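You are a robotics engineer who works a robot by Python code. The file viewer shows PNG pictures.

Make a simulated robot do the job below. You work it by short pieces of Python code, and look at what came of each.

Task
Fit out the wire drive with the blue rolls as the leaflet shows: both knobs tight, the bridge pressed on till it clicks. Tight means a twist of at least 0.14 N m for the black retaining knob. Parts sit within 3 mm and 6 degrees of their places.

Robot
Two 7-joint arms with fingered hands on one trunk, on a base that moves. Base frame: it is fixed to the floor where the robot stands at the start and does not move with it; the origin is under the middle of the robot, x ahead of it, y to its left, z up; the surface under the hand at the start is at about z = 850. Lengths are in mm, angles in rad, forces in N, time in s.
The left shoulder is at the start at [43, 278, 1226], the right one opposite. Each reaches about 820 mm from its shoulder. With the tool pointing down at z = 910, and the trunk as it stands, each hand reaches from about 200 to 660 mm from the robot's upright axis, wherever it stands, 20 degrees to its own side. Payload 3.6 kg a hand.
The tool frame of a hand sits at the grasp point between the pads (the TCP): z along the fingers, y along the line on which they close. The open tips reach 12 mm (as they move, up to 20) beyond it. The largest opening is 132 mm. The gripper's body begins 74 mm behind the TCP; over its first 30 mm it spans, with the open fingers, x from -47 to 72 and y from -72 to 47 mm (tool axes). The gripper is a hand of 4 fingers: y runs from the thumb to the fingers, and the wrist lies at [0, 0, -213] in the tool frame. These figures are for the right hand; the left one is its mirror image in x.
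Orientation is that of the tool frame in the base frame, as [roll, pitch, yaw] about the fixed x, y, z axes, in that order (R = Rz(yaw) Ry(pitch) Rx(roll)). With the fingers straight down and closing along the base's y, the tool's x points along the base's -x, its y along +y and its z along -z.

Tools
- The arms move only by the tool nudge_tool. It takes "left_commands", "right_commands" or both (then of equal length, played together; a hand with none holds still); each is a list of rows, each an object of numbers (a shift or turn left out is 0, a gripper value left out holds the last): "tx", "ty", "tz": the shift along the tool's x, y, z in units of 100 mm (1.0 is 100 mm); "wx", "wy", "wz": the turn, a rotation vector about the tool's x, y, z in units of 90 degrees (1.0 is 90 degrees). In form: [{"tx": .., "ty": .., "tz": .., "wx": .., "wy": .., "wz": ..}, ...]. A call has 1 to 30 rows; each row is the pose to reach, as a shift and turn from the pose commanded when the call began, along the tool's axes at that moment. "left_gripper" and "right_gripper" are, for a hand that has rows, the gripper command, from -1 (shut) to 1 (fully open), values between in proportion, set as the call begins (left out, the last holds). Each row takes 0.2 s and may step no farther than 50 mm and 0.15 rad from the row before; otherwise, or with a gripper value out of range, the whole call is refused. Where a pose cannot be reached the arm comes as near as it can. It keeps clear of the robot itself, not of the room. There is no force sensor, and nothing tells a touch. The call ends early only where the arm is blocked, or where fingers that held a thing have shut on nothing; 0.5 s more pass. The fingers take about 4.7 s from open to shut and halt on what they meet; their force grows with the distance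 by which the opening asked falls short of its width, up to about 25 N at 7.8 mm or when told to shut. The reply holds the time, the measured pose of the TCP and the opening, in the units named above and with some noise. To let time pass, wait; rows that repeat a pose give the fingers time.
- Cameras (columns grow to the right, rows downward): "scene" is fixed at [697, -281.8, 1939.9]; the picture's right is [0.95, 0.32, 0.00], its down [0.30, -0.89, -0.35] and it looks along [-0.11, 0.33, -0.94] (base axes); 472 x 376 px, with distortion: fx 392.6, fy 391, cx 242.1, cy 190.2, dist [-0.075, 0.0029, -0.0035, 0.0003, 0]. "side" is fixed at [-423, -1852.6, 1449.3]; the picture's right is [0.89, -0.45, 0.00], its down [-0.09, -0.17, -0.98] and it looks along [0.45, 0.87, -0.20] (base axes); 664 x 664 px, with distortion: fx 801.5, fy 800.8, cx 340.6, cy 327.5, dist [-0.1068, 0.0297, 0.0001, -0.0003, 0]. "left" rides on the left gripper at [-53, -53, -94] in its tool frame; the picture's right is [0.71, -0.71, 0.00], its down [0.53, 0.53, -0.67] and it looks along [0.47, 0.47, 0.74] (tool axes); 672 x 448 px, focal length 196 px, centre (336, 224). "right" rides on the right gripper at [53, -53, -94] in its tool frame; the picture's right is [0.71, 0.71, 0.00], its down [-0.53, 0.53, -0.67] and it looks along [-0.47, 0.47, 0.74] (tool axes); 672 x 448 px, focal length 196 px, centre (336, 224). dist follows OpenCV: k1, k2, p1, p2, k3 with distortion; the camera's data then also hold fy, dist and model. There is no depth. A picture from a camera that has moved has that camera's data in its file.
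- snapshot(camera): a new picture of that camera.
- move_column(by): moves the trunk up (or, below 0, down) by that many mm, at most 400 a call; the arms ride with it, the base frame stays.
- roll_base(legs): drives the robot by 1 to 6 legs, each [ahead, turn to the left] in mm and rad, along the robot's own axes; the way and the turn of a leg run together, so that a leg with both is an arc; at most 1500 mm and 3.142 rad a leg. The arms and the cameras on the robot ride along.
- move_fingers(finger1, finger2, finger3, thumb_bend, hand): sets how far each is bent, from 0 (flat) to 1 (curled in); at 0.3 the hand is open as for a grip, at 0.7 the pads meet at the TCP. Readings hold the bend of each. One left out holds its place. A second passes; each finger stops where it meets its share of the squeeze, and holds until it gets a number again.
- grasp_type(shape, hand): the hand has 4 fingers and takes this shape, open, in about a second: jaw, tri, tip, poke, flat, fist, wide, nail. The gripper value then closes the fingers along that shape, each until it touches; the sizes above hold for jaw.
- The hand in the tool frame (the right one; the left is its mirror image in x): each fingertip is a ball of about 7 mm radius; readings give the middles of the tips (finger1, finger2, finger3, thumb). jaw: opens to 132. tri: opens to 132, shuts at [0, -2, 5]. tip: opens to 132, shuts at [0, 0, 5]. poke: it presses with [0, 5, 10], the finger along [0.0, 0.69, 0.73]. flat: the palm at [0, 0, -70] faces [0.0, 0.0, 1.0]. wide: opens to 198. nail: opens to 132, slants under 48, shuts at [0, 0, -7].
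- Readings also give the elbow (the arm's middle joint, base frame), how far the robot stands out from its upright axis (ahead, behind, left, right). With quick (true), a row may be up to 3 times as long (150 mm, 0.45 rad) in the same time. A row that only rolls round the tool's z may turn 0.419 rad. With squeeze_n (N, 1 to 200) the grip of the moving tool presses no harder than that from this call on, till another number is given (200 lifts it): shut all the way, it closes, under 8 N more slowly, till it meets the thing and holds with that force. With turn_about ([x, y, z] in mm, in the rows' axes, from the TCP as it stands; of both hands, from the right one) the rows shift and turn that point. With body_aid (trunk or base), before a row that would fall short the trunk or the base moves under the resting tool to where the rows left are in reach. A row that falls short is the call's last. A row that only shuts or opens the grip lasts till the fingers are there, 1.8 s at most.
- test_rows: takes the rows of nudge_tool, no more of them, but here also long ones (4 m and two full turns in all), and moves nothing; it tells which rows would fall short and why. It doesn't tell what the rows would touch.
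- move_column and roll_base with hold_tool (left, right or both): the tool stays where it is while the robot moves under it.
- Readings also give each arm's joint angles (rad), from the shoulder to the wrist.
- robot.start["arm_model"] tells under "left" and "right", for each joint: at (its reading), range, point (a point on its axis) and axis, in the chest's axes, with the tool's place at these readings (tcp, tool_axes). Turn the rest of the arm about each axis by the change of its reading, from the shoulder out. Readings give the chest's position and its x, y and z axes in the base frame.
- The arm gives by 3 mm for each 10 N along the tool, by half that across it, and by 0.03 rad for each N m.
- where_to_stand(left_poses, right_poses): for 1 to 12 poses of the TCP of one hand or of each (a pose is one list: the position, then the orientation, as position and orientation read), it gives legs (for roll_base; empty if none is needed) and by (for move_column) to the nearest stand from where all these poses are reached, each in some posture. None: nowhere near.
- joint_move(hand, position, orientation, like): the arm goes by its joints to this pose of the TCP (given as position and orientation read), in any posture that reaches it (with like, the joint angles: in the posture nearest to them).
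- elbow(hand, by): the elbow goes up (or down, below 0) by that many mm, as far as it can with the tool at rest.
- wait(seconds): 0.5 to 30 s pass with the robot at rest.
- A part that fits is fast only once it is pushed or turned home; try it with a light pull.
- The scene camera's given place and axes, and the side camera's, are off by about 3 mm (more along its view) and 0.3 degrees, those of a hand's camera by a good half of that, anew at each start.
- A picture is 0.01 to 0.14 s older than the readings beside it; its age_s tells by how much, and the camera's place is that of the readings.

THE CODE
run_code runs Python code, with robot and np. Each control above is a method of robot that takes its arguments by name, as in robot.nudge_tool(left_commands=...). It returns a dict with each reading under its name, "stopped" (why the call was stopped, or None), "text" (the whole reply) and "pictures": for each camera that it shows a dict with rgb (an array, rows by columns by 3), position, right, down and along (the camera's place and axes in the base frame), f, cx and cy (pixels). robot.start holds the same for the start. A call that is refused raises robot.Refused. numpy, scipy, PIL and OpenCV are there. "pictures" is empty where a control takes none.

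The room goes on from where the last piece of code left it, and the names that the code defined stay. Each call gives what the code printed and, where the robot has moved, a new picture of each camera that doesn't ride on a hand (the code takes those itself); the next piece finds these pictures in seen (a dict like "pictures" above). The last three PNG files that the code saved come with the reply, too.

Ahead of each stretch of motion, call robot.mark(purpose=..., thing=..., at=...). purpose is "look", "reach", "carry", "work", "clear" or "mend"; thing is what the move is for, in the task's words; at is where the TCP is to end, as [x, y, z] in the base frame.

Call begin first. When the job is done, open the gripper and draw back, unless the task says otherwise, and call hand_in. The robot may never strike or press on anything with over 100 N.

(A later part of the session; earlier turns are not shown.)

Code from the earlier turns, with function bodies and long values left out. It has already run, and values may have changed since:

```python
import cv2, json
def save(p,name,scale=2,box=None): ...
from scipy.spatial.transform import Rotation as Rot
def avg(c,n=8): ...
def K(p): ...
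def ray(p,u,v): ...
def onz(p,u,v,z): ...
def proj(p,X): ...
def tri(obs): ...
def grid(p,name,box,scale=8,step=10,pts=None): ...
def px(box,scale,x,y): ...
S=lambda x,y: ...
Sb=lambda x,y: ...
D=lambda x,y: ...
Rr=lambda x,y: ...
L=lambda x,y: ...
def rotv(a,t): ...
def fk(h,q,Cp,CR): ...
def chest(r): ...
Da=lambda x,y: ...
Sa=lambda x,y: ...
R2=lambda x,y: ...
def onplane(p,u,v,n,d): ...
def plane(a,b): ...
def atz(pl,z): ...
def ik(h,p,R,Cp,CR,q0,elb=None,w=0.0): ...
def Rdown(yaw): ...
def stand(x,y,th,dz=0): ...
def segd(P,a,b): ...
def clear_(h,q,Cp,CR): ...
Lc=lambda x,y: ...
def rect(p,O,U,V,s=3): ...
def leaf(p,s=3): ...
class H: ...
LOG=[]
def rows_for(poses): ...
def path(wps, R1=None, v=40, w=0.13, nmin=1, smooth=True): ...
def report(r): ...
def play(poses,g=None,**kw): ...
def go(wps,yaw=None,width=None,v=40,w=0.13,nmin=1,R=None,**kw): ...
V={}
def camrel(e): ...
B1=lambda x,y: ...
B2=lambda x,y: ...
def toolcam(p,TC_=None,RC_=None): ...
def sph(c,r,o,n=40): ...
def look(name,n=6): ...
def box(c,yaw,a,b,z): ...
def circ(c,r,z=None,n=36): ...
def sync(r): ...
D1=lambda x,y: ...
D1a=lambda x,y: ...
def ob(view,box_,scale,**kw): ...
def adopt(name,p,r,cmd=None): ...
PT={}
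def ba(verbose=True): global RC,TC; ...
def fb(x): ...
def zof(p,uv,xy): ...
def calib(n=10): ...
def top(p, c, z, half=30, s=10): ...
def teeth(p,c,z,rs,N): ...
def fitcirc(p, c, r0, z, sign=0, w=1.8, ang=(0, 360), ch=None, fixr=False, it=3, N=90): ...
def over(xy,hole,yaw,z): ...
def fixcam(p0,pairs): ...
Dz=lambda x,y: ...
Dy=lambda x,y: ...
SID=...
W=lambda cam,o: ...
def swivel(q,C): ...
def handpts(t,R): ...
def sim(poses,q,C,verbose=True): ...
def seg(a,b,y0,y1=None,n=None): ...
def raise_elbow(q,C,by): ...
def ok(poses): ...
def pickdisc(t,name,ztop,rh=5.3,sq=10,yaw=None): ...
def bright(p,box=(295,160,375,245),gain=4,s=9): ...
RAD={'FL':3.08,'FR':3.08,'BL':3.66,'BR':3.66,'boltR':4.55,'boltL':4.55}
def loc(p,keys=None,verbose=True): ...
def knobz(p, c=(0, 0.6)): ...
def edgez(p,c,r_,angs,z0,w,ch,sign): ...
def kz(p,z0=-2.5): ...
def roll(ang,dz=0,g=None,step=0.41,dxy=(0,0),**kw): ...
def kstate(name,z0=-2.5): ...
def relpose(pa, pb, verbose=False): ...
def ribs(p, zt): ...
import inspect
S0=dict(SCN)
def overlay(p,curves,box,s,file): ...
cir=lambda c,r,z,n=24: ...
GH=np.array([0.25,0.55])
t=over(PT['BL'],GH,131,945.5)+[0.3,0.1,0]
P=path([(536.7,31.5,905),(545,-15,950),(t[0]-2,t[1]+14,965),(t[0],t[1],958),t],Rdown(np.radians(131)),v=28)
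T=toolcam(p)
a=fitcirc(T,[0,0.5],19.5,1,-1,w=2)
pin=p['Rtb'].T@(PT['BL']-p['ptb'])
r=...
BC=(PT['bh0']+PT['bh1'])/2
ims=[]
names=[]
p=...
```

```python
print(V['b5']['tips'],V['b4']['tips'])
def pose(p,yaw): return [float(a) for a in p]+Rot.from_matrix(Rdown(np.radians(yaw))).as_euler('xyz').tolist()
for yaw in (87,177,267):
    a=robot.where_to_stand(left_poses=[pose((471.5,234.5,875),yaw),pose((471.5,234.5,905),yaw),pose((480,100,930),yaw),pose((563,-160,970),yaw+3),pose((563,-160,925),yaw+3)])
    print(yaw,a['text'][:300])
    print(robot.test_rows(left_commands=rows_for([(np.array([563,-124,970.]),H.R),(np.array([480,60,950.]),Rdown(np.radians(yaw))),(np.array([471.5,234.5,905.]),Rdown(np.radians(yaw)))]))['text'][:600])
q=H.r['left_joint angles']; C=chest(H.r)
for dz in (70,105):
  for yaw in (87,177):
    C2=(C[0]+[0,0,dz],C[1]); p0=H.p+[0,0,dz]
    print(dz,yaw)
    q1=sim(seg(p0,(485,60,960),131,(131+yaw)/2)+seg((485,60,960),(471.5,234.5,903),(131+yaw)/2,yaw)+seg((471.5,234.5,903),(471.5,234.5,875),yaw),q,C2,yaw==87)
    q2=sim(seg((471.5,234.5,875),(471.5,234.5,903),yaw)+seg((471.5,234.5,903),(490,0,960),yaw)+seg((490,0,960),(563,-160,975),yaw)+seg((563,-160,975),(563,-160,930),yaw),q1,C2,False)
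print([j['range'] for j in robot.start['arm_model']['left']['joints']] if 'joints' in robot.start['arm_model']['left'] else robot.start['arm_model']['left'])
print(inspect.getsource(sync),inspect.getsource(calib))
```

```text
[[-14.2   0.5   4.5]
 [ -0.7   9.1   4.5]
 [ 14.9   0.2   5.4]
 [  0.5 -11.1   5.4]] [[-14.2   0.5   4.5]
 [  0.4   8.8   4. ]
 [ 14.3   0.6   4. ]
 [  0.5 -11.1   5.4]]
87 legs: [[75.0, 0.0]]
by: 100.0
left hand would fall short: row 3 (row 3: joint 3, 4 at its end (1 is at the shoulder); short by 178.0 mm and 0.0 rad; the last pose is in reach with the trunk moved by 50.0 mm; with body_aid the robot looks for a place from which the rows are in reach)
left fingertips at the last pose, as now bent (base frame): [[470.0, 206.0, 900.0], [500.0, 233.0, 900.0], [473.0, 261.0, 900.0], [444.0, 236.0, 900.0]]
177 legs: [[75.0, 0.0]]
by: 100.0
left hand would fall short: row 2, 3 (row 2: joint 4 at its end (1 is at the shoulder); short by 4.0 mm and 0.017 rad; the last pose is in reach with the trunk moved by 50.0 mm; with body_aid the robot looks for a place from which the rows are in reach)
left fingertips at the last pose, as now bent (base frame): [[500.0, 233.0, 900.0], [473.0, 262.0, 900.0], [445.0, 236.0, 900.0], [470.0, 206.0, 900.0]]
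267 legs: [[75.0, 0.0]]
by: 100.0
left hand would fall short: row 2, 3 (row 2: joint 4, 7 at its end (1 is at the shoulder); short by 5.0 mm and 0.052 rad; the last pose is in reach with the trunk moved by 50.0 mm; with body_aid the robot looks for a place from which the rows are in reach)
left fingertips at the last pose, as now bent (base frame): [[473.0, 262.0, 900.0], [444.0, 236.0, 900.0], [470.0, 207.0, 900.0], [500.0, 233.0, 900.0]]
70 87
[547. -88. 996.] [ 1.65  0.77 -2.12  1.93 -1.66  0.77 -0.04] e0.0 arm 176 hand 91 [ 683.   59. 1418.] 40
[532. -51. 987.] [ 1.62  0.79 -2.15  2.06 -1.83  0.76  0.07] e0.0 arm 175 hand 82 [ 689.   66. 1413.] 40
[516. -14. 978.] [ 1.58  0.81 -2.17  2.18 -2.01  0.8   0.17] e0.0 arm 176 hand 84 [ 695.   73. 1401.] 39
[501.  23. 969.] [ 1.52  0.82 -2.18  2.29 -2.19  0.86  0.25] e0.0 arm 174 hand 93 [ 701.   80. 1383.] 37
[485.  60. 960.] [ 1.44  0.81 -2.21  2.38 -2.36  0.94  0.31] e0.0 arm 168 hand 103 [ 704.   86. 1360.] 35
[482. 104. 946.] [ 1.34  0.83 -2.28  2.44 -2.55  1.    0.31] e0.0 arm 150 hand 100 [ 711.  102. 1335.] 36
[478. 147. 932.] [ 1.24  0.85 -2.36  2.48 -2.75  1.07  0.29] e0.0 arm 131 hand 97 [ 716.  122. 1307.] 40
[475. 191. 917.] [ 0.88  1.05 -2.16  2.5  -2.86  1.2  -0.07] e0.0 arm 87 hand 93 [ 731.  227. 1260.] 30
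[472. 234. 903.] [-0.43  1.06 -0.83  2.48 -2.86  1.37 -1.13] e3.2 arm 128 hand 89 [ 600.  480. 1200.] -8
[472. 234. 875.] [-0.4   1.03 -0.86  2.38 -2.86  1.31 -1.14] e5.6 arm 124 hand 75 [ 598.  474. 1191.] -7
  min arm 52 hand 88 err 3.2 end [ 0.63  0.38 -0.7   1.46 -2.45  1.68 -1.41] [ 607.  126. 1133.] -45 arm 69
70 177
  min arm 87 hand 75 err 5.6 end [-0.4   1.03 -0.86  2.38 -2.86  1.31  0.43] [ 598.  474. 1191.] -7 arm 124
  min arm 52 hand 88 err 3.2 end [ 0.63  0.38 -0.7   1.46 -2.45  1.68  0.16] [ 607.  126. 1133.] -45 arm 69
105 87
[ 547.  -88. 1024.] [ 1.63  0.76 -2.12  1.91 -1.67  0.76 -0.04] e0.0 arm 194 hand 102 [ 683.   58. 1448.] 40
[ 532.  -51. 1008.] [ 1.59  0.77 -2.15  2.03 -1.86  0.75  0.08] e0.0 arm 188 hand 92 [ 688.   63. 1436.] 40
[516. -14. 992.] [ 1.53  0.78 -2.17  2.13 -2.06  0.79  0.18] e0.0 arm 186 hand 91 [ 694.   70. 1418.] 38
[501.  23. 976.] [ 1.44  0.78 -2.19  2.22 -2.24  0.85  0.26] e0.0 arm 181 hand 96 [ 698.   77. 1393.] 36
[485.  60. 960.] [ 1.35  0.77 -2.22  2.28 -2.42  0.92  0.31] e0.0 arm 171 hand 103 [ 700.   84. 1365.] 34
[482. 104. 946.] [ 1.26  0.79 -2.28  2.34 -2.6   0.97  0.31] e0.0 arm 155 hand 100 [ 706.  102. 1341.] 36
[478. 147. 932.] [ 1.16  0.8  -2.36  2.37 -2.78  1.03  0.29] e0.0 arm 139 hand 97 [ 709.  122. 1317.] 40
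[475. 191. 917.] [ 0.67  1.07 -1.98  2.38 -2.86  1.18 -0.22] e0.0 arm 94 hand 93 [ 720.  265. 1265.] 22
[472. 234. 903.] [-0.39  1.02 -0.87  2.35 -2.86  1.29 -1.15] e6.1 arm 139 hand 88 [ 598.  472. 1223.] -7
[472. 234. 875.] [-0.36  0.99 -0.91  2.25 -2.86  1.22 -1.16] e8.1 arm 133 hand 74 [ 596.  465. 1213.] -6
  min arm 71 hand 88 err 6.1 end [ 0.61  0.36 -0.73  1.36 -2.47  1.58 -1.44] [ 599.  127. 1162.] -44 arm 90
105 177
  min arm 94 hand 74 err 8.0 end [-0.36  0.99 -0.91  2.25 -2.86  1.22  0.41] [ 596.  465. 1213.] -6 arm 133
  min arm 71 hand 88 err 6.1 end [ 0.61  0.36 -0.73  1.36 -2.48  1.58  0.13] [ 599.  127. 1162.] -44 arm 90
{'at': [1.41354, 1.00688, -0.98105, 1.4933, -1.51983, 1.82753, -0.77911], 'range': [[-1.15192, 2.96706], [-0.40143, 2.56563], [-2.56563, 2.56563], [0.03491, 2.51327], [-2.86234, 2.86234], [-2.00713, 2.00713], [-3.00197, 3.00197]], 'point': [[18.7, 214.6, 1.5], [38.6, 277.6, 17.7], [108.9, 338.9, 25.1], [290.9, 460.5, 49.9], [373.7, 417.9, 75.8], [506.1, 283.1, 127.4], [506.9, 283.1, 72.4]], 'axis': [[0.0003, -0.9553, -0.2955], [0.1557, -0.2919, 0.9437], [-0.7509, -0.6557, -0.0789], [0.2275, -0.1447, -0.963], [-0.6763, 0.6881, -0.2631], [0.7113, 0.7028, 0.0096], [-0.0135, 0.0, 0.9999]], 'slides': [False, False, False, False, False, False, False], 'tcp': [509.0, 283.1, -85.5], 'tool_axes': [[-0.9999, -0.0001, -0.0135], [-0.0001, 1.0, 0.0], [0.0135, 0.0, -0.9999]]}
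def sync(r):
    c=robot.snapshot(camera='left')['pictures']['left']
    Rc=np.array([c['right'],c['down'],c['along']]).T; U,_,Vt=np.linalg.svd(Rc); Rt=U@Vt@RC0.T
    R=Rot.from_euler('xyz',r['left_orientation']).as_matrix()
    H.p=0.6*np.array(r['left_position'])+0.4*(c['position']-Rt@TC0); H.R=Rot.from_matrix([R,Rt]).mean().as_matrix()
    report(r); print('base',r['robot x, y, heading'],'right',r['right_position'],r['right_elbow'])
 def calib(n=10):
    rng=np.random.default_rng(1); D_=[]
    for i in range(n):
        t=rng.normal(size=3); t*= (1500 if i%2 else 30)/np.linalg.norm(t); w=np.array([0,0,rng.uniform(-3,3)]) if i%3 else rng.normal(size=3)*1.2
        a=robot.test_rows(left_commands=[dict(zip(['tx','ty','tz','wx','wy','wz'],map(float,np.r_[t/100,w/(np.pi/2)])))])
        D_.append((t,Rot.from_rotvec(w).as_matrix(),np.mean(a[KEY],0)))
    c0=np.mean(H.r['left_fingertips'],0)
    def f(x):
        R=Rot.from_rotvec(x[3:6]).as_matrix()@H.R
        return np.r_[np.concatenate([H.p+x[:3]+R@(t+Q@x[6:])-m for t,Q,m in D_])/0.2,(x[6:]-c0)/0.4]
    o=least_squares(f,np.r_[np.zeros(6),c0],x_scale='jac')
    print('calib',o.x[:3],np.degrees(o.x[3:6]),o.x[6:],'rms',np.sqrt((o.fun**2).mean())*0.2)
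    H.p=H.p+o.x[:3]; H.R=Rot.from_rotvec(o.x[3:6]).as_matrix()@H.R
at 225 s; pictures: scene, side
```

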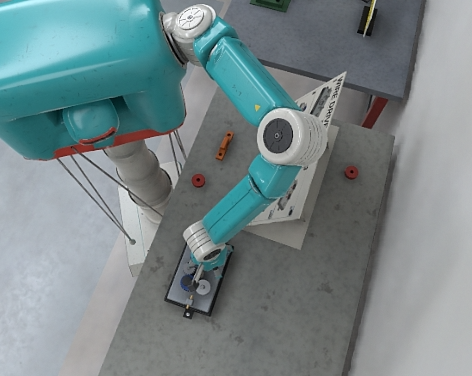

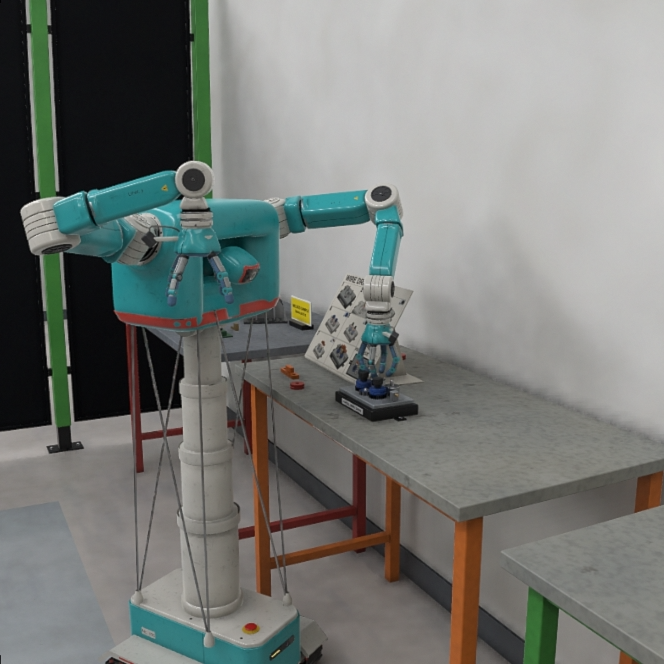

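```python
for l in LOG[:22]: print(l['p'],l['r']['left_joint angles'],l['r']['left_elbow'],l['r']['robot x, y, heading'],l['r']['stopped'])
def simq(poses,q,C):
    q=np.array(q,float); Q=[];E=[];A=[];EL=[]
    for p,R in poses:
        q,e=ik('left',np.array(p,float),R,*C,q); Q.append(q);E.append(e);A.append(clear_('left',q,*C)); EL.append(fk('left',q,*C)[2][3])
    return np.array(Q),max(E),min(A),np.array(EL)
b0=np.array(H.r['robot x, y, heading']); C=chest(H.r); q0=H.r['left_joint angles']
def moved(d,th,dz):
    Rz=rotv(np.array([0,0,1.]),th); sh=d*np.sinc(th/2/np.pi)*np.array([np.cos(b0[2]+th/2),np.sin(b0[2]+th/2),0])
    o=np.r_[b0[:2],0]; T=lambda X:Rz@(np.array(X)-o)+o+sh+[0,0,dz]
    return T,(T(C[0]),Rz@C[1]),o+sh
ql=simq(seg(H.p,H.p+[0,0,35],131),q0,C)[0][-1]
for d,th,dz in [(-100,0,0),(-140,0,0),(-170,0,0),(-80,0,50),(-110,0,50),(-130,0,40),(-80,0.2,0),(-60,0.35,0),(-50,0.2,50),(0,0.35,50),(0,0.5,0),(0,0.45,40),(0,0.3,90)]:
    T,C2,b=moved(d,th,dz); p0=T(H.p+[0,0,35*(dz==0)]); y0=131+np.degrees(th); yaw=87
    mid=(480,100,950)
    Q,e,a,EL=simq(seg(p0,mid,y0,(y0+yaw)/2)+seg(mid,(471.5,234.5,900),(y0+yaw)/2,yaw)+seg((471.5,234.5,900),(471.5,234.5,875),yaw),ql if dz==0 else q0,C2)
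    Q2,e2,a2,EL2=simq(seg((471.5,234.5,875),(471.5,234.5,900),yaw)+seg((471.5,234.5,900),(500,0,965),yaw)+seg((500,0,965),(563,-160,975),yaw)+seg((563,-160,975),(563,-160,930),yaw),Q[-1],C2)
    QQ=np.vstack([Q,Q2])
    print((d,th,dz),b[:2].round(),'p0',p0.round(),f'e{max(e,e2):.1f} clr{min(a,a2):.0f} q3min{QQ[:,2].min():.2f} q4max{QQ[:,3].max():.2f} q5min{QQ[:,4].min():.2f}','\n   pick',Q[-1].round(2),EL[-1].round(),'drive',Q2[-1].round(2),EL2[-1].round())
```

```text
[ 525.  205. 1040.] [1.407, 0.819, -1.119, 1.456, -1.583, 1.677, -1.78] [323.7, 413.5, 1231.1] [-0.3, -1.4, 0.003] None
[535. 160. 915.] [1.281, 0.613, -1.232, 1.293, -1.733, 1.48, -1.78] [338.3, 366.5, 1164.4] [-0.3, -1.4, 0.003] None
[502. 116. 900.] [1.26, 0.553, -1.246, 1.4, -1.784, 1.477, -1.367] [339.0, 354.7, 1148.7] [-0.3, -1.4, 0.003] None
[500.7 115.3 880. ] [1.229, 0.534, -1.269, 1.365, -1.808, 1.438, -1.386] [336.0, 349.2, 1140.3] [-0.3, -1.4, 0.003] None
[500.7 115.3 880. ] [1.229, 0.534, -1.269, 1.365, -1.81, 1.436, -1.384] [336.0, 349.2, 1140.3] [-0.3, -1.4, 0.003] None
[ 390.  -70. 1000.] [1.515, 0.182, -1.203, 1.442, -1.681, 1.628, -1.433] [346.8, 219.6, 1198.5] [-0.3, -1.4, 0.003] None
[ 542.5 -159.5  945. ] [1.513, -0.028, -1.265, 0.997, -1.731, 1.52, -1.51] [532.2, 128.0, 1179.5] [170.3, 89.8, -0.346] None
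[ 543.1 -160.2  928.5] [1.489, -0.045, -1.285, 0.97, -1.745, 1.489, -1.524] [530.6, 128.5, 1170.6] [170.2, 89.9, -0.346] None
[ 543.  -160.   918.7] [1.475, -0.049, -1.297, 0.962, -1.754, 1.475, -1.527] [528.9, 127.2, 1166.0] [170.2, 89.8, -0.346] None
[ 543.  -160.   918.7] [1.475, -0.051, -1.299, 0.96, -1.754, 1.473, -1.529] [528.9, 127.2, 1166.0] [170.2, 89.8, -0.346] None
[478.5 354.2 888. ] [1.054, 1.449, -1.99, 2.438, -2.41, 0.923, -1.726] [515.6, 570.4, 1292.9] [170.2, 89.8, -0.344] None
[480.3 353.6 861.5] [0.993, 1.388, -1.977, 2.363, -2.456, 0.895, -1.684] [522.2, 563.1, 1273.5] [170.2, 89.8, -0.344] None
[480.3 353.6 861.5] [0.993, 1.386, -1.977, 2.361, -2.456, 0.895, -1.684] [522.2, 563.1, 1273.5] [170.2, 89.8, -0.344] None
[482. 349. 890.] [1.091, 1.436, -2.007, 2.436, -2.388, 0.92, -1.723] [519.5, 564.3, 1295.6] [170.2, 89.8, -0.344] None
[ 519.36 -122.96  938.  ] [1.461, 0.045, -1.562, 1.178, -1.639, 1.265, -1.791] [546.0, 153.6, 1240.1] [170.2, 89.8, -0.344] None
[ 519.76 -123.86  926.5 ] [1.443, 0.024, -1.574, 1.143, -1.649, 1.25, -1.803] [541.9, 151.2, 1233.4] [170.2, 89.8, -0.344] None
[ 520.13 -123.22  919.  ] [1.431, 0.017, -1.583, 1.131, -1.656, 1.239, -1.808] [541.5, 149.3, 1229.2] [170.2, 89.8, -0.344] None
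[ 520.13 -123.22  919.  ] [1.431, 0.019, -1.583, 1.133, -1.656, 1.239, -1.808] [538.4, 149.7, 1231.9] [170.2, 89.8, -0.344] None
[ 520. -123.  995.] [1.553, 0.105, -1.496, 1.271, -1.58, 1.339, -1.756] [556.5, 156.7, 1274.8] [170.2, 89.8, -0.344] None
[918. 373. 905.] [0.916, 1.726, -2.124, 1.213, -0.545, 0.656, -2.012] [724.7, 375.4, 1332.4] [179.1, 136.4, -1.019] None
[918.7 370.  861.4] [0.78, 1.606, -2.07, 1.11, -0.419, 0.616, -2.096] [732.2, 358.9, 1295.2] [179.1, 136.3, -1.019] None
[918.7 370.  861.4] [0.778, 1.606, -2.07, 1.11, -0.417, 0.614, -2.098] [732.2, 358.9, 1295.2] [179.1, 136.3, -1.019] None
(-100, 0, 0) [127. 221.] p0 [511. -39. 970.] e7.7 clr133 q3min-2.57 q4max2.51 q5min-2.79 
   pick [ 1.42  0.95 -2.54  2.47 -2.79  0.88  0.09] [ 675.  216. 1293.] drive [ 1.57  0.47 -2.06  1.05 -1.06  0.94 -1.48] [ 572.   82. 1301.]
(-140, 0, 0) [106. 256.] p0 [490.  -5. 970.] e0.0 clr141 q3min-2.37 q4max2.46 q5min-2.54 
   pick [ 1.37  1.07 -2.35  2.39 -2.54  0.84 -0.22] [ 665.  283. 1298.] drive [ 1.45  0.35 -1.86  0.67 -1.15  1.13 -1.66] [ 527.  104. 1255.]
(-170, 0, 0) [ 90. 281.] p0 [474.  20. 970.] e8.0 clr155 q3min-2.34 q4max2.38 q5min-2.41 
   pick [ 1.41  1.06 -2.32  2.32 -2.41  0.78 -0.32] [ 648.  303. 1307.] drive [ 1.38  0.15 -1.7   0.19 -1.22  1.24 -1.9 ] [ 457.  111. 1220.]
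(-80, 0, 50) [137. 204.] p0 [521. -56. 985.] e0.0 clr118 q3min-2.44 q4max2.44 q5min-2.85 
   pick [ 1.17  0.94 -2.43  2.36 -2.85  0.94  0.03] [ 687.  225. 1281.] drive [ 1.45  0.46 -1.98  1.06 -1.23  0.91 -1.4 ] [ 589.   73. 1313.]
(-110, 0, 50) [121. 230.] p0 [505. -31. 985.] e0.0 clr136 q3min-2.40 q4max2.38 q5min-2.74 
   pick [ 1.22  0.96 -2.39  2.3  -2.74  0.86 -0.06] [ 673.  247. 1296.] drive [ 1.4   0.38 -1.92  0.82 -1.19  1.   -1.55] [ 553.   89. 1290.]
(-130, 0, 40) [111. 247.] p0 [495. -14. 975.] e0.0 clr144 q3min-2.38 q4max2.37 q5min-2.65 
   pick [ 1.27  0.98 -2.37  2.3  -2.65  0.83 -0.13] [ 664.  263. 1302.] drive [ 1.38  0.31 -1.88  0.63 -1.15  1.07 -1.67] [ 525.   97. 1270.]
(-80, 0.2, 0) [131. 200.] p0 [559.  21. 970.] e0.0 clr139 q3min-2.39 q4max2.47 q5min-2.55 
   pick [ 1.42  0.92 -2.38  2.4  -2.55  0.86 -0.25] [ 666.  291. 1295.] drive [ 1.5   0.2  -1.86  0.74 -1.19  1.12 -1.62] [ 535.  104. 1259.]
(-60, 0.35, 0) [139. 181.] p0 [590.  68. 970.] e0.0 clr151 q3min-2.37 q4max2.41 q5min-2.46 
   pick [ 1.49  0.81 -2.36  2.34 -2.46  0.81 -0.37] [ 650.  312. 1302.] drive [ 1.49 -0.07 -1.82  0.41 -1.18  1.21 -1.81] [ 486.  104. 1235.]
(-50, 0.2, 50) [149. 176.] p0 [577.  -3. 985.] e0.0 clr132 q3min-2.44 q4max2.39 q5min-2.75 
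   pick [ 1.28  0.81 -2.43  2.31 -2.75  0.88 -0.1 ] [ 676.  256. 1292.] drive [ 1.45  0.21 -1.93  0.86 -1.23  0.99 -1.52] [ 560.   88. 1292.]
(0, 0.35, 50) [179. 136.] p0 [629.  23. 985.] e0.0 clr123 q3min-2.48 q4max2.40 q5min-2.78 
   pick [ 1.31  0.69 -2.48  2.32 -2.78  0.9  -0.1 ] [ 680.  255. 1288.] drive [ 1.5   0.1  -1.94  0.93 -1.26  0.98 -1.48] [ 571.   85. 1297.]
(0, 0.5, 0) [179. 136.] p0 [641.  92. 970.] e0.0 clr111 q3min-2.40 q4max2.45 q5min-2.54 
   pick [ 1.51  0.68 -2.4   2.38 -2.54  0.85 -0.32] [ 660.  303. 1297.] drive [ 1.57 -0.07 -1.84  0.73 -1.22  1.13 -1.64] [ 530.  104. 1257.]
(0, 0.45, 40) [179. 136.] p0 [638.  69. 975.] e0.0 clr114 q3min-2.45 q4max2.37 q5min-2.66 
   pick [ 1.4   0.64 -2.45  2.3  -2.66  0.84 -0.21] [ 665.  280. 1299.] drive [ 1.49 -0.06 -1.89  0.72 -1.23  1.06 -1.62] [ 535.   96. 1275.]
(0, 0.3, 90) [179. 136.] p0 [ 623.    1. 1025.] e0.0 clr130 q3min-2.49 q4max2.29 q5min-2.85 
   pick [ 1.2   0.66 -2.49  2.21 -2.85  0.89 -0.04] [ 678.  239. 1291.] drive [ 1.41  0.1  -1.98  0.89 -1.28  0.92 -1.47] [ 572.   75. 1311.]
at 225 s; pictures: none, as the robot has not moved
```

```python
def foot(b,th,z=0,L=260,W=230):
    Rz=rotv(np.array([0,0,1.]),th); u=np.linspace(-1,1,20)
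    P=np.vstack([np.c_[u*L,0*u+W],np.c_[u*L,0*u-W],np.c_[0*u+L,u*W],np.c_[0*u-L,u*W]]); return (np.c_[P,np.full(len(P),z)]@Rz.T)+np.r_[b[:2],0]
T,C2,b=moved(-120,0,45)
overlay(S0,[foot(b,b0[2])],(0,0,300,300),4,'a.png')
S1=dict(SID); S1['rgb']=avg('side',3)['rgb']
overlay(S1,[foot(b,b0[2])],(0,300,400,664),3,'b.png')
overlay(V['kl0'],[foot(b,b0[2])],(0,0,672,448),2,'c.png')
```

```text
at 225 s; pictures: a.png, b.png, c.png
```

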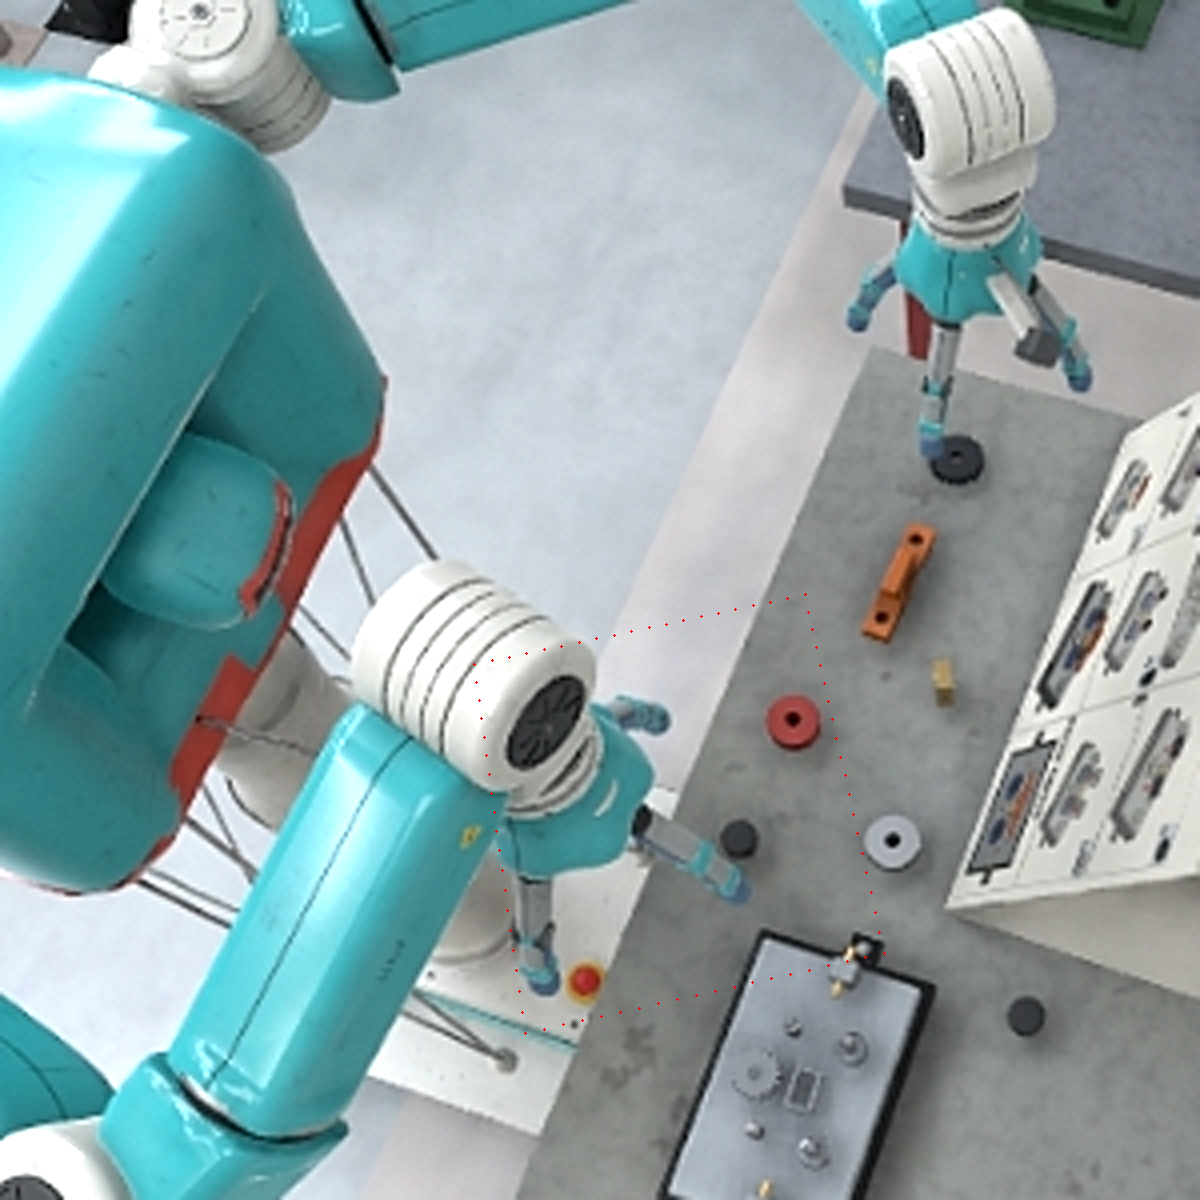

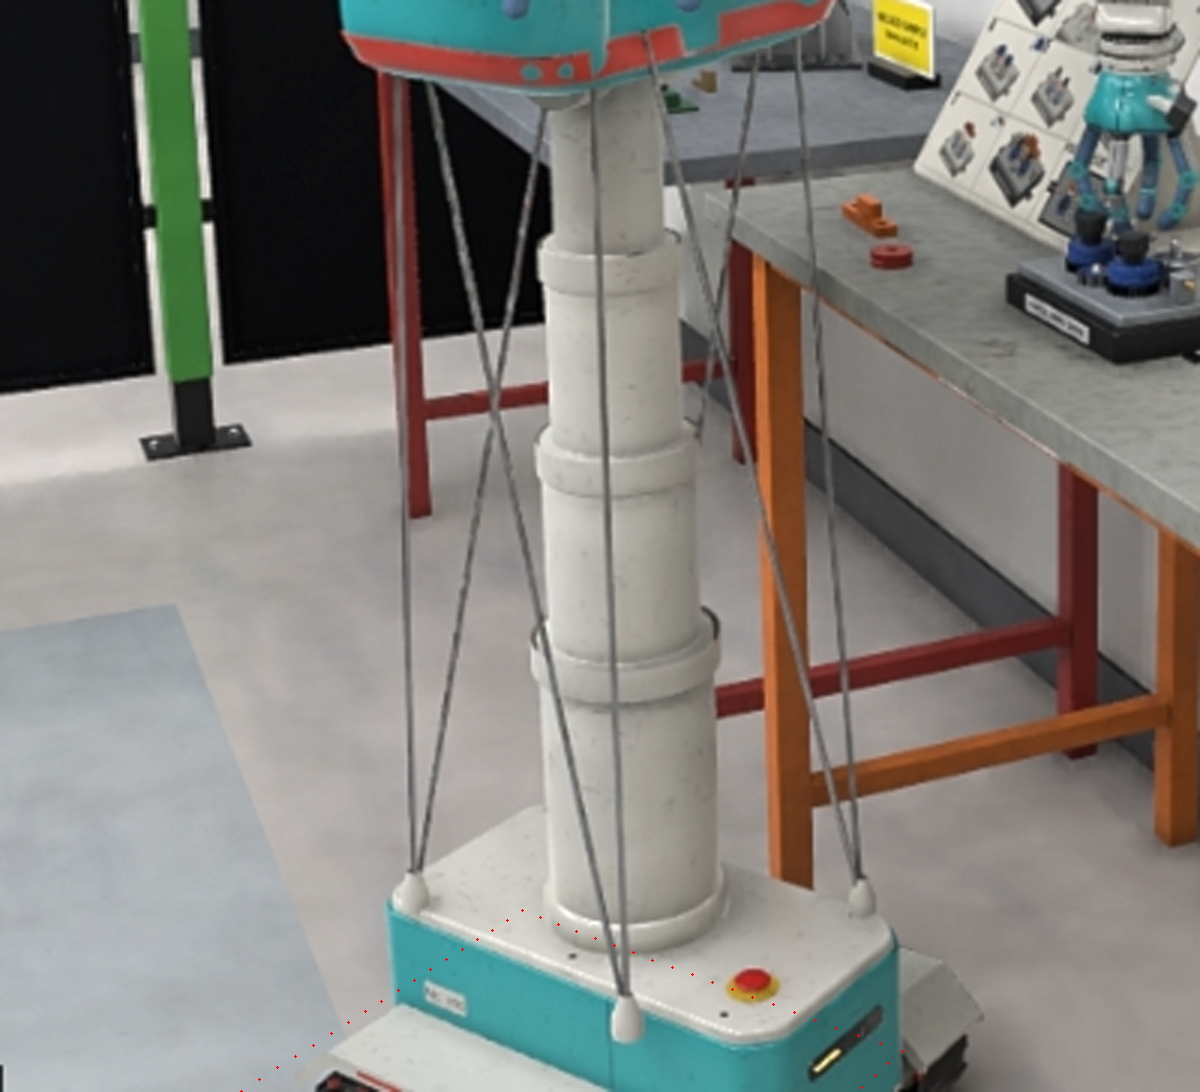

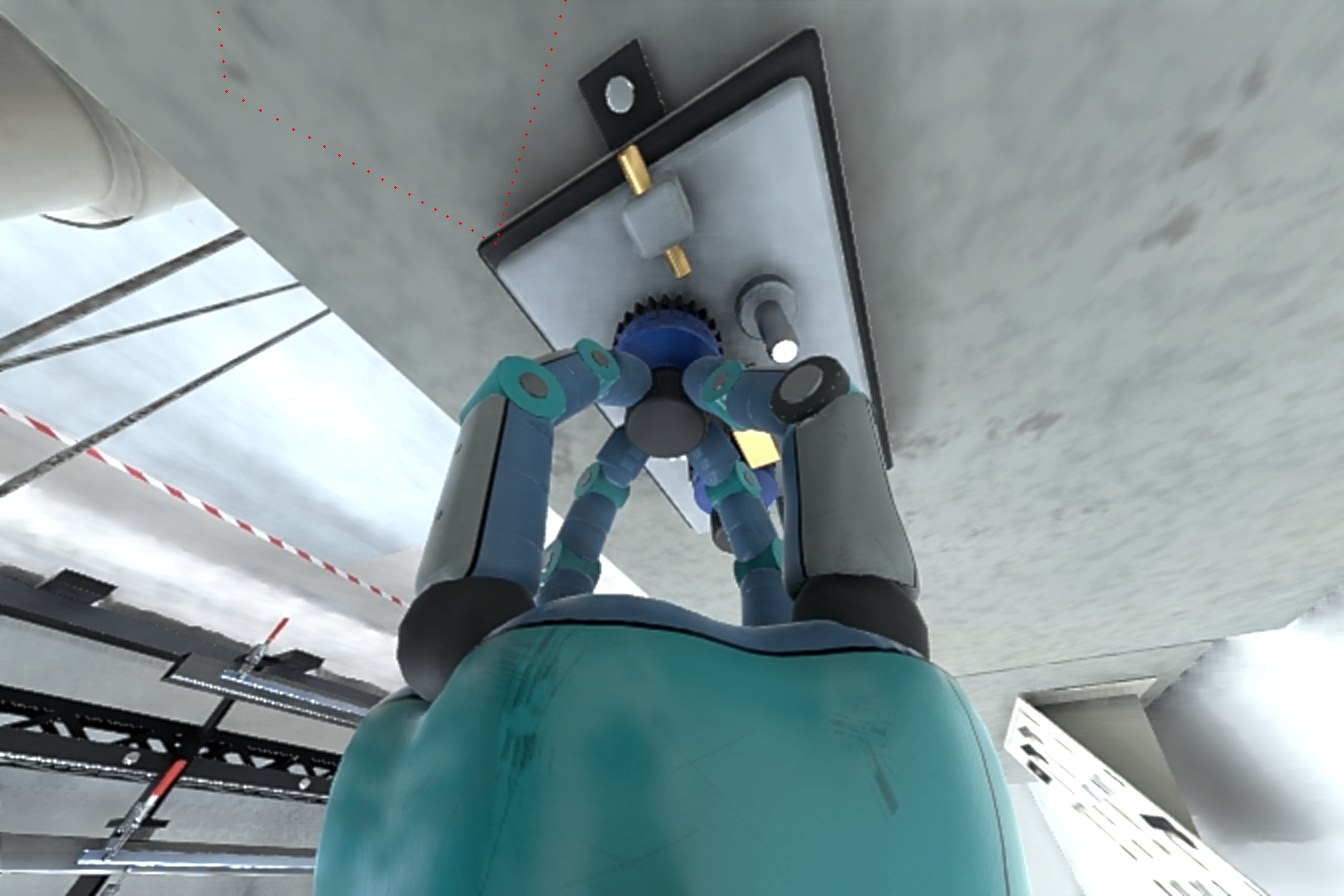

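```python
robot.mark(purpose='clear',thing='grey roll on the left back pin',at=(H.p+[0,0,45]).tolist())
r=robot.move_column(by=45); sync(r)
if r['stopped'] is None and r['left_position'][2]>970:
    robot.mark(purpose='reach',thing='bridge',at=[471.5,234.5,875.5])
    r=robot.roll_base(legs=[[-118,0]]); sync(r)
calib(); print(r['text'])
```

```text
t 225.9 stop None cmd [ 562.82 -124.85  979.58] pos [563.1, -125.5, 979.9] [3.14, -0.005, 2.291] w 43.3 q [1.358, 0.833, -1.681, 1.789, -1.707, 1.114, -0.15] elb [707.5, 89.2, 1324.4] chest z 1330.6
base [179.1, 136.3, -1.019] right [9.3, -416.0, 1260.2] [-228.4, -291.4, 1364.1]
t 227.5 stop None cmd [499.89 -22.46 980.26] pos [500.1, -22.7, 980.3] [3.141, -0.001, 2.288] w 43.3 q [1.358, 0.834, -1.682, 1.791, -1.709, 1.11, -0.15] elb [643.4, 190.8, 1325.4] chest z 1329.9
base [118.6, 238.4, -1.012] right [-54.0, -312.0, 1261.0] [-292.0, -191.5, 1363.1]
calib [ 0.6  -1.07 -0.53] [-0.    0.07 -0.03] [-0.02 -0.03  4.98] rms 0.18341698339393056
time_s: 227.5
left_position: [500.1, -22.7, 980.3]
left_orientation: [3.141, -0.001, 2.288]
left_width: 43.3
left_shape: jaw
left_bend: [0.57, 0.57, 0.57, 0.57]
left_fingertips: [[-28.2, -0.3, 5.7], [0.1, 28.5, 4.9], [28.0, -0.8, 5.1], [1.0, -27.4, 4.5]]
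left_joint angles: [1.358, 0.834, -1.682, 1.791, -1.709, 1.11, -0.15]
left_elbow: [643.4, 190.8, 1325.4]
right_position: [-54.0, -312.0, 1261.0]
right_orientation: [-3.14, 0.001, 2.132]
right_width: 131.8
right_shape: jaw
right_bend: [0.3, 0.3, 0.3, 0.3]
right_fingertips: [[72.3, -0.3, 5.5], [1.5, 72.1, 5.0], [-72.1, -0.2, 5.1], [-0.7, -73.1, 4.4]]
right_joint angles: [0.857, 1.496, -0.394, 1.892, 1.752, -1.946, -0.929]
right_elbow: [-292.0, -191.5, 1363.1]
trunk travel left (down, up): [-608.0, 68.0]
robot x, y, heading: [118.6, 238.4, -1.012]
stands out: [509.0, 261.0, 497.0, 640.0]
chest position: [115.9, 236.3, 1329.9]
chest axes: [[0.5269, -0.8499, -0.0006], [0.8499, 0.5269, 0.0], [0.0003, -0.0006, 1.0]]
at 227 s; pictures: scene, side
```

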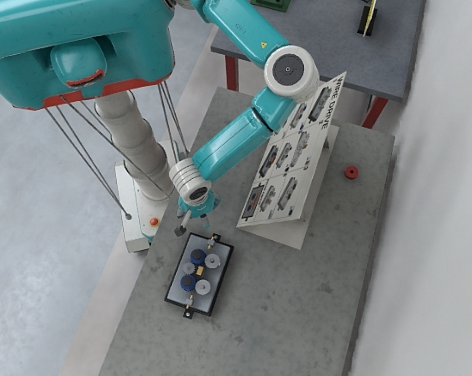

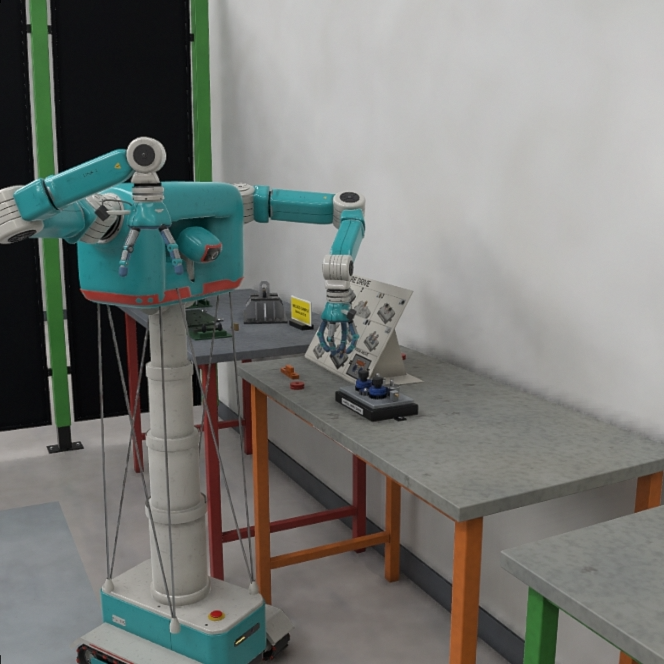

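```python
p=look('q0',8); loc(p); save(p['rgb'],'a.png',2)
q=H.r['left_joint angles']; C=chest(H.r)
for yaw in (87,177):
    P=path([(476,185,935),(471.6,234.2,915),(471.6,234.2,900)],Rdown(np.radians(yaw)),v=32)
    P2=seg(P[-1][0],(471.6,234.2,875),yaw)
    P3=seg((471.6,234.2,875),(471.6,234.2,900),yaw)+seg((471.6,234.2,900),(510,20,965),yaw)+seg((510,20,965),(563,-160,975),yaw,yaw+3)+seg((563,-160,975),(563,-160,920),yaw+3)
    print(yaw,len(P),ok(P+P2+P3))
    sim(P+P2+P3,q,C,yaw==87)
```

```text
q0 tcp by cam [499.58 -22.1  980.21] -cmd [-0.91  1.43  0.48] read-cmd [-0.39  0.83  0.57] rot err deg [-0.03 -0.07  0.12] [ 0.03 -0.06 -0.05]
loc ['boltL'] [499.8  -22.48 980.09] -cmd [-0.69  1.05  0.36] res [0. 0.]
87 11 True
[498.  -4. 976.] [ 1.34  0.87 -1.7   1.85 -1.74  1.09 -0.17] e0.0 arm 173 hand 98 [ 648.  203. 1325.] 18
[496.  18. 971.] [ 1.33  0.91 -1.73  1.93 -1.8   1.08 -0.18] e0.0 arm 171 hand 98 [ 654.  215. 1325.] 19
[493.  43. 965.] [ 1.31  0.95 -1.75  2.02 -1.86  1.06 -0.19] e0.0 arm 169 hand 99 [ 660.  228. 1325.] 20
[489.  70. 960.] [ 1.29  0.99 -1.79  2.1  -1.93  1.05 -0.21] e0.0 arm 166 hand 99 [ 666.  242. 1324.] 21
[486.  98. 954.] [ 1.27  1.04 -1.82  2.18 -2.01  1.04 -0.23] e0.0 arm 163 hand 100 [ 671.  257. 1323.] 22
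[483. 127. 947.] [ 1.24  1.08 -1.86  2.26 -2.1   1.03 -0.25] e0.0 arm 159 hand 100 [ 675.  273. 1320.] 23
[480. 155. 941.] [ 1.2   1.12 -1.91  2.32 -2.2   1.03 -0.28] e0.0 arm 155 hand 100 [ 678.  288. 1317.] 25
[477. 181. 934.] [ 1.17  1.15 -1.95  2.37 -2.3   1.03 -0.31] e0.0 arm 150 hand 100 [ 681.  303. 1313.] 27
[474. 206. 927.] [ 1.12  1.18 -2.    2.41 -2.4   1.03 -0.34] e0.0 arm 145 hand 99 [ 682.  317. 1307.] 29
[472. 227. 917.] [ 1.08  1.2  -2.04  2.42 -2.5   1.02 -0.38] e0.0 arm 139 hand 96 [ 682.  329. 1301.] 32
[472. 234. 900.] [ 1.04  1.17 -2.06  2.39 -2.56  1.   -0.41] e0.0 arm 129 hand 89 [ 681.  329. 1289.] 34
[472. 234. 875.] [ 0.99  1.13 -2.06  2.31 -2.59  0.97 -0.4 ] e0.0 arm 114 hand 77 [ 677.  324. 1271.] 35
[472. 234. 900.] [ 1.04  1.17 -2.06  2.39 -2.56  1.   -0.41] e0.0 arm 129 hand 89 [ 681.  329. 1289.] 34
[479. 191. 913.] [ 1.14  1.13 -2.02  2.33 -2.38  0.98 -0.47] e0.0 arm 142 hand 87 [ 679.  302. 1304.] 30
[487. 149. 926.] [ 1.23  1.08 -1.97  2.26 -2.21  0.96 -0.55] e0.0 arm 152 hand 86 [ 676.  277. 1317.] 28
[495. 106. 939.] [ 1.3   1.03 -1.93  2.16 -2.04  0.96 -0.64] e0.0 arm 161 hand 85 [ 670.  254. 1328.] 27
[502.  63. 952.] [ 1.35  0.98 -1.88  2.04 -1.89  0.97 -0.75] e0.0 arm 167 hand 84 [ 663.  233. 1336.] 26
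[510.  20. 965.] [ 1.39  0.91 -1.83  1.91 -1.76  0.99 -0.86] e0.0 arm 173 hand 83 [ 653.  212. 1340.] 25
[523. -25. 968.] [ 1.4   0.83 -1.79  1.71 -1.65  1.02 -0.99] e0.0 arm 170 hand 74 [ 641.  190. 1334.] 24
[536. -70. 970.] [ 1.39  0.74 -1.74  1.5  -1.56  1.06 -1.12] e0.0 arm 165 hand 79 [ 625.  166. 1325.] 22
[ 550. -115.  972.] [ 1.39  0.62 -1.69  1.23 -1.48  1.11 -1.27] e0.0 arm 164 hand 98 [ 602.  140. 1312.] 20
[ 563. -160.  975.] [ 1.38  0.46 -1.65  0.89 -1.41  1.18 -1.45] e0.0 arm 172 hand 127 [ 566.  109. 1294.] 18
[ 563. -160.  948.] [ 1.33  0.41 -1.65  0.8  -1.42  1.15 -1.49] e0.0 arm 164 hand 120 [ 555.  106. 1275.] 18
[ 563. -160.  920.] [ 1.29  0.34 -1.65  0.68 -1.42  1.12 -1.55] e0.0 arm 157 hand 114 [ 540.  101. 1255.] 17
177 11 True
  min arm 97 hand 74 err 0.0 end [ 1.23  0.34 -1.47  0.68 -1.6   1.19  0.03] [ 541.  107. 1242.] 6 arm 154
at 227 s; pictures: scene, side, a.png
```

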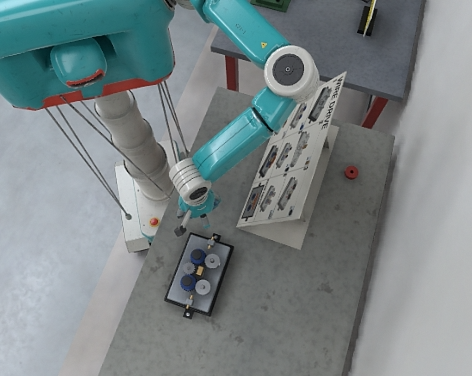

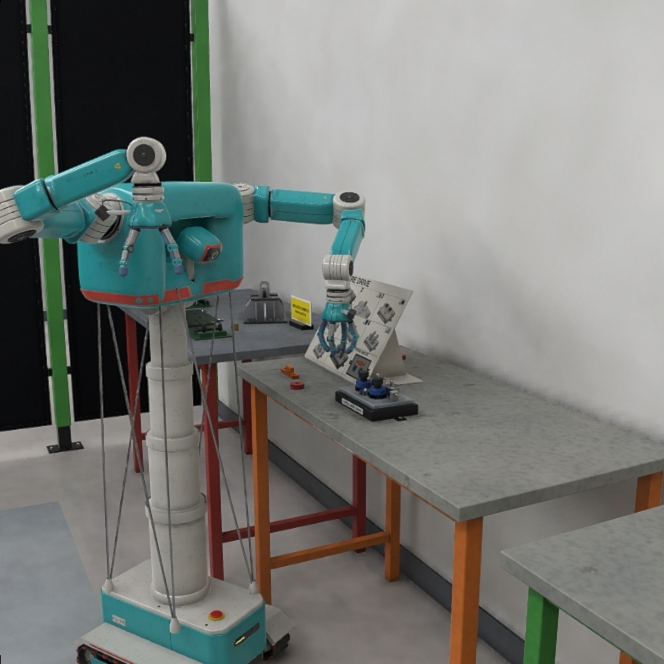

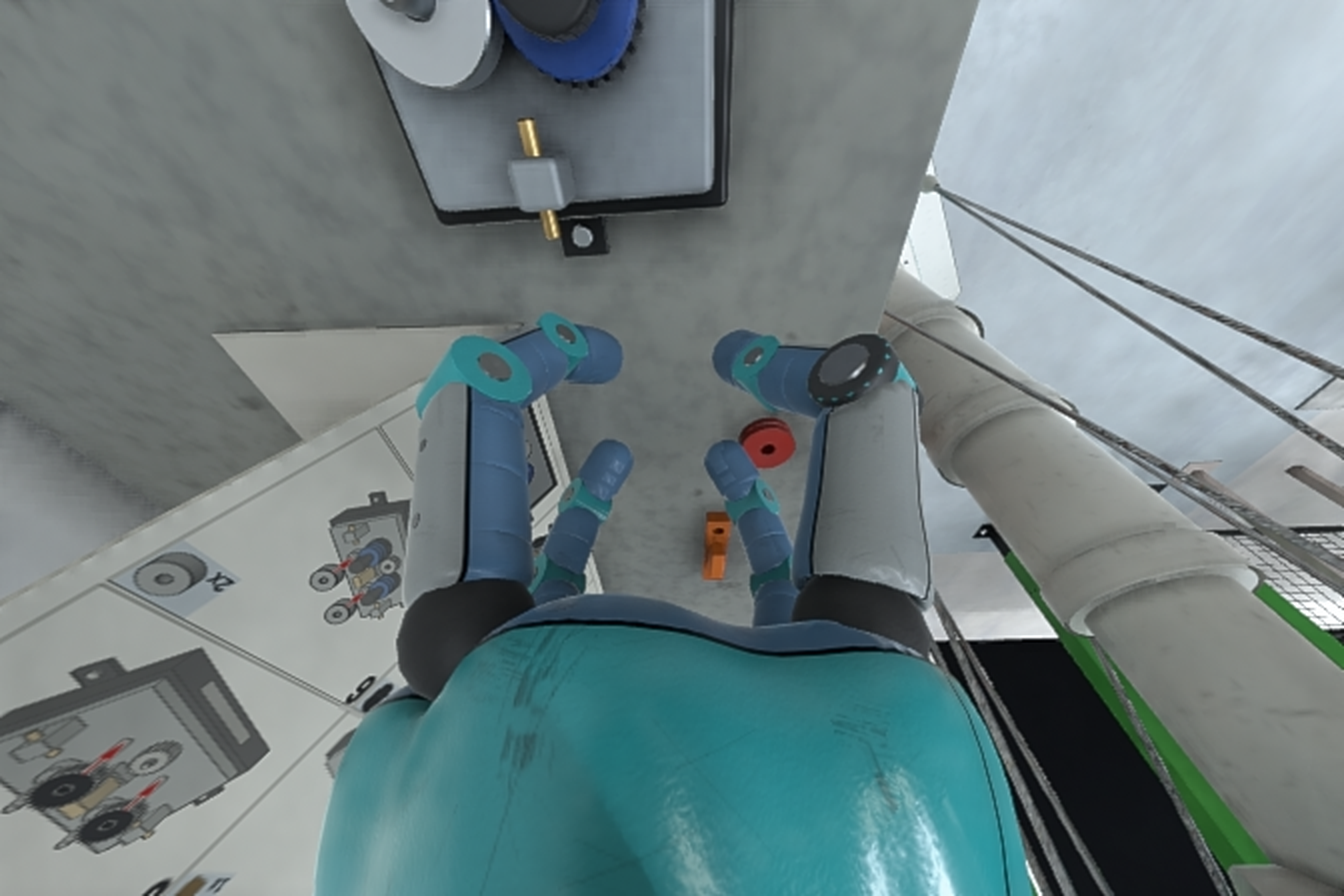

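```python
P=path([(476,185,935),(471.9,233.5,915),(471.9,233.5,899)],Rdown(np.radians(87)),v=32)
r=play(P,g=50/66-1)
p=look('q1',8)
save(p['rgb'],'a.png',2); save(rect(p,[BC[0]+40,BC[1]+65,861.5],[0,-130,0],[-80,0,0],8),'b.png',1)
for k in ('bh0','bh1'): print(fitcirc(p,PT[k],5.2,861.5,1,w=2.5,ch=[1,0,0]))
```

```text
t 230.1 stop None cmd [471.9 233.5 899. ] pos [472.4, 234.3, 898.9] [-3.139, 0.003, 1.52] w 50.3 q [1.04, 1.175, -2.068, 2.396, -2.573, 0.998, -0.393] elb [683.6, 329.1, 1292.1] chest z 1330.7
q1 tcp by cam [471.73 233.75 898.12] -cmd [-0.17  0.25 -0.88] read-cmd [ 0.5  0.8 -0.1] rot err deg [-0.25  0.16  0.11] [-0.16  0.16  0.09]
(array([469.56, 198.33, 861.5 ]), np.float64(5.27), 0.01, 90)
(array([473.11, 269.37, 861.5 ]), np.float64(5.18), 0.01, 90)
at 230 s; pictures: scene, side, a.png, b.png
```

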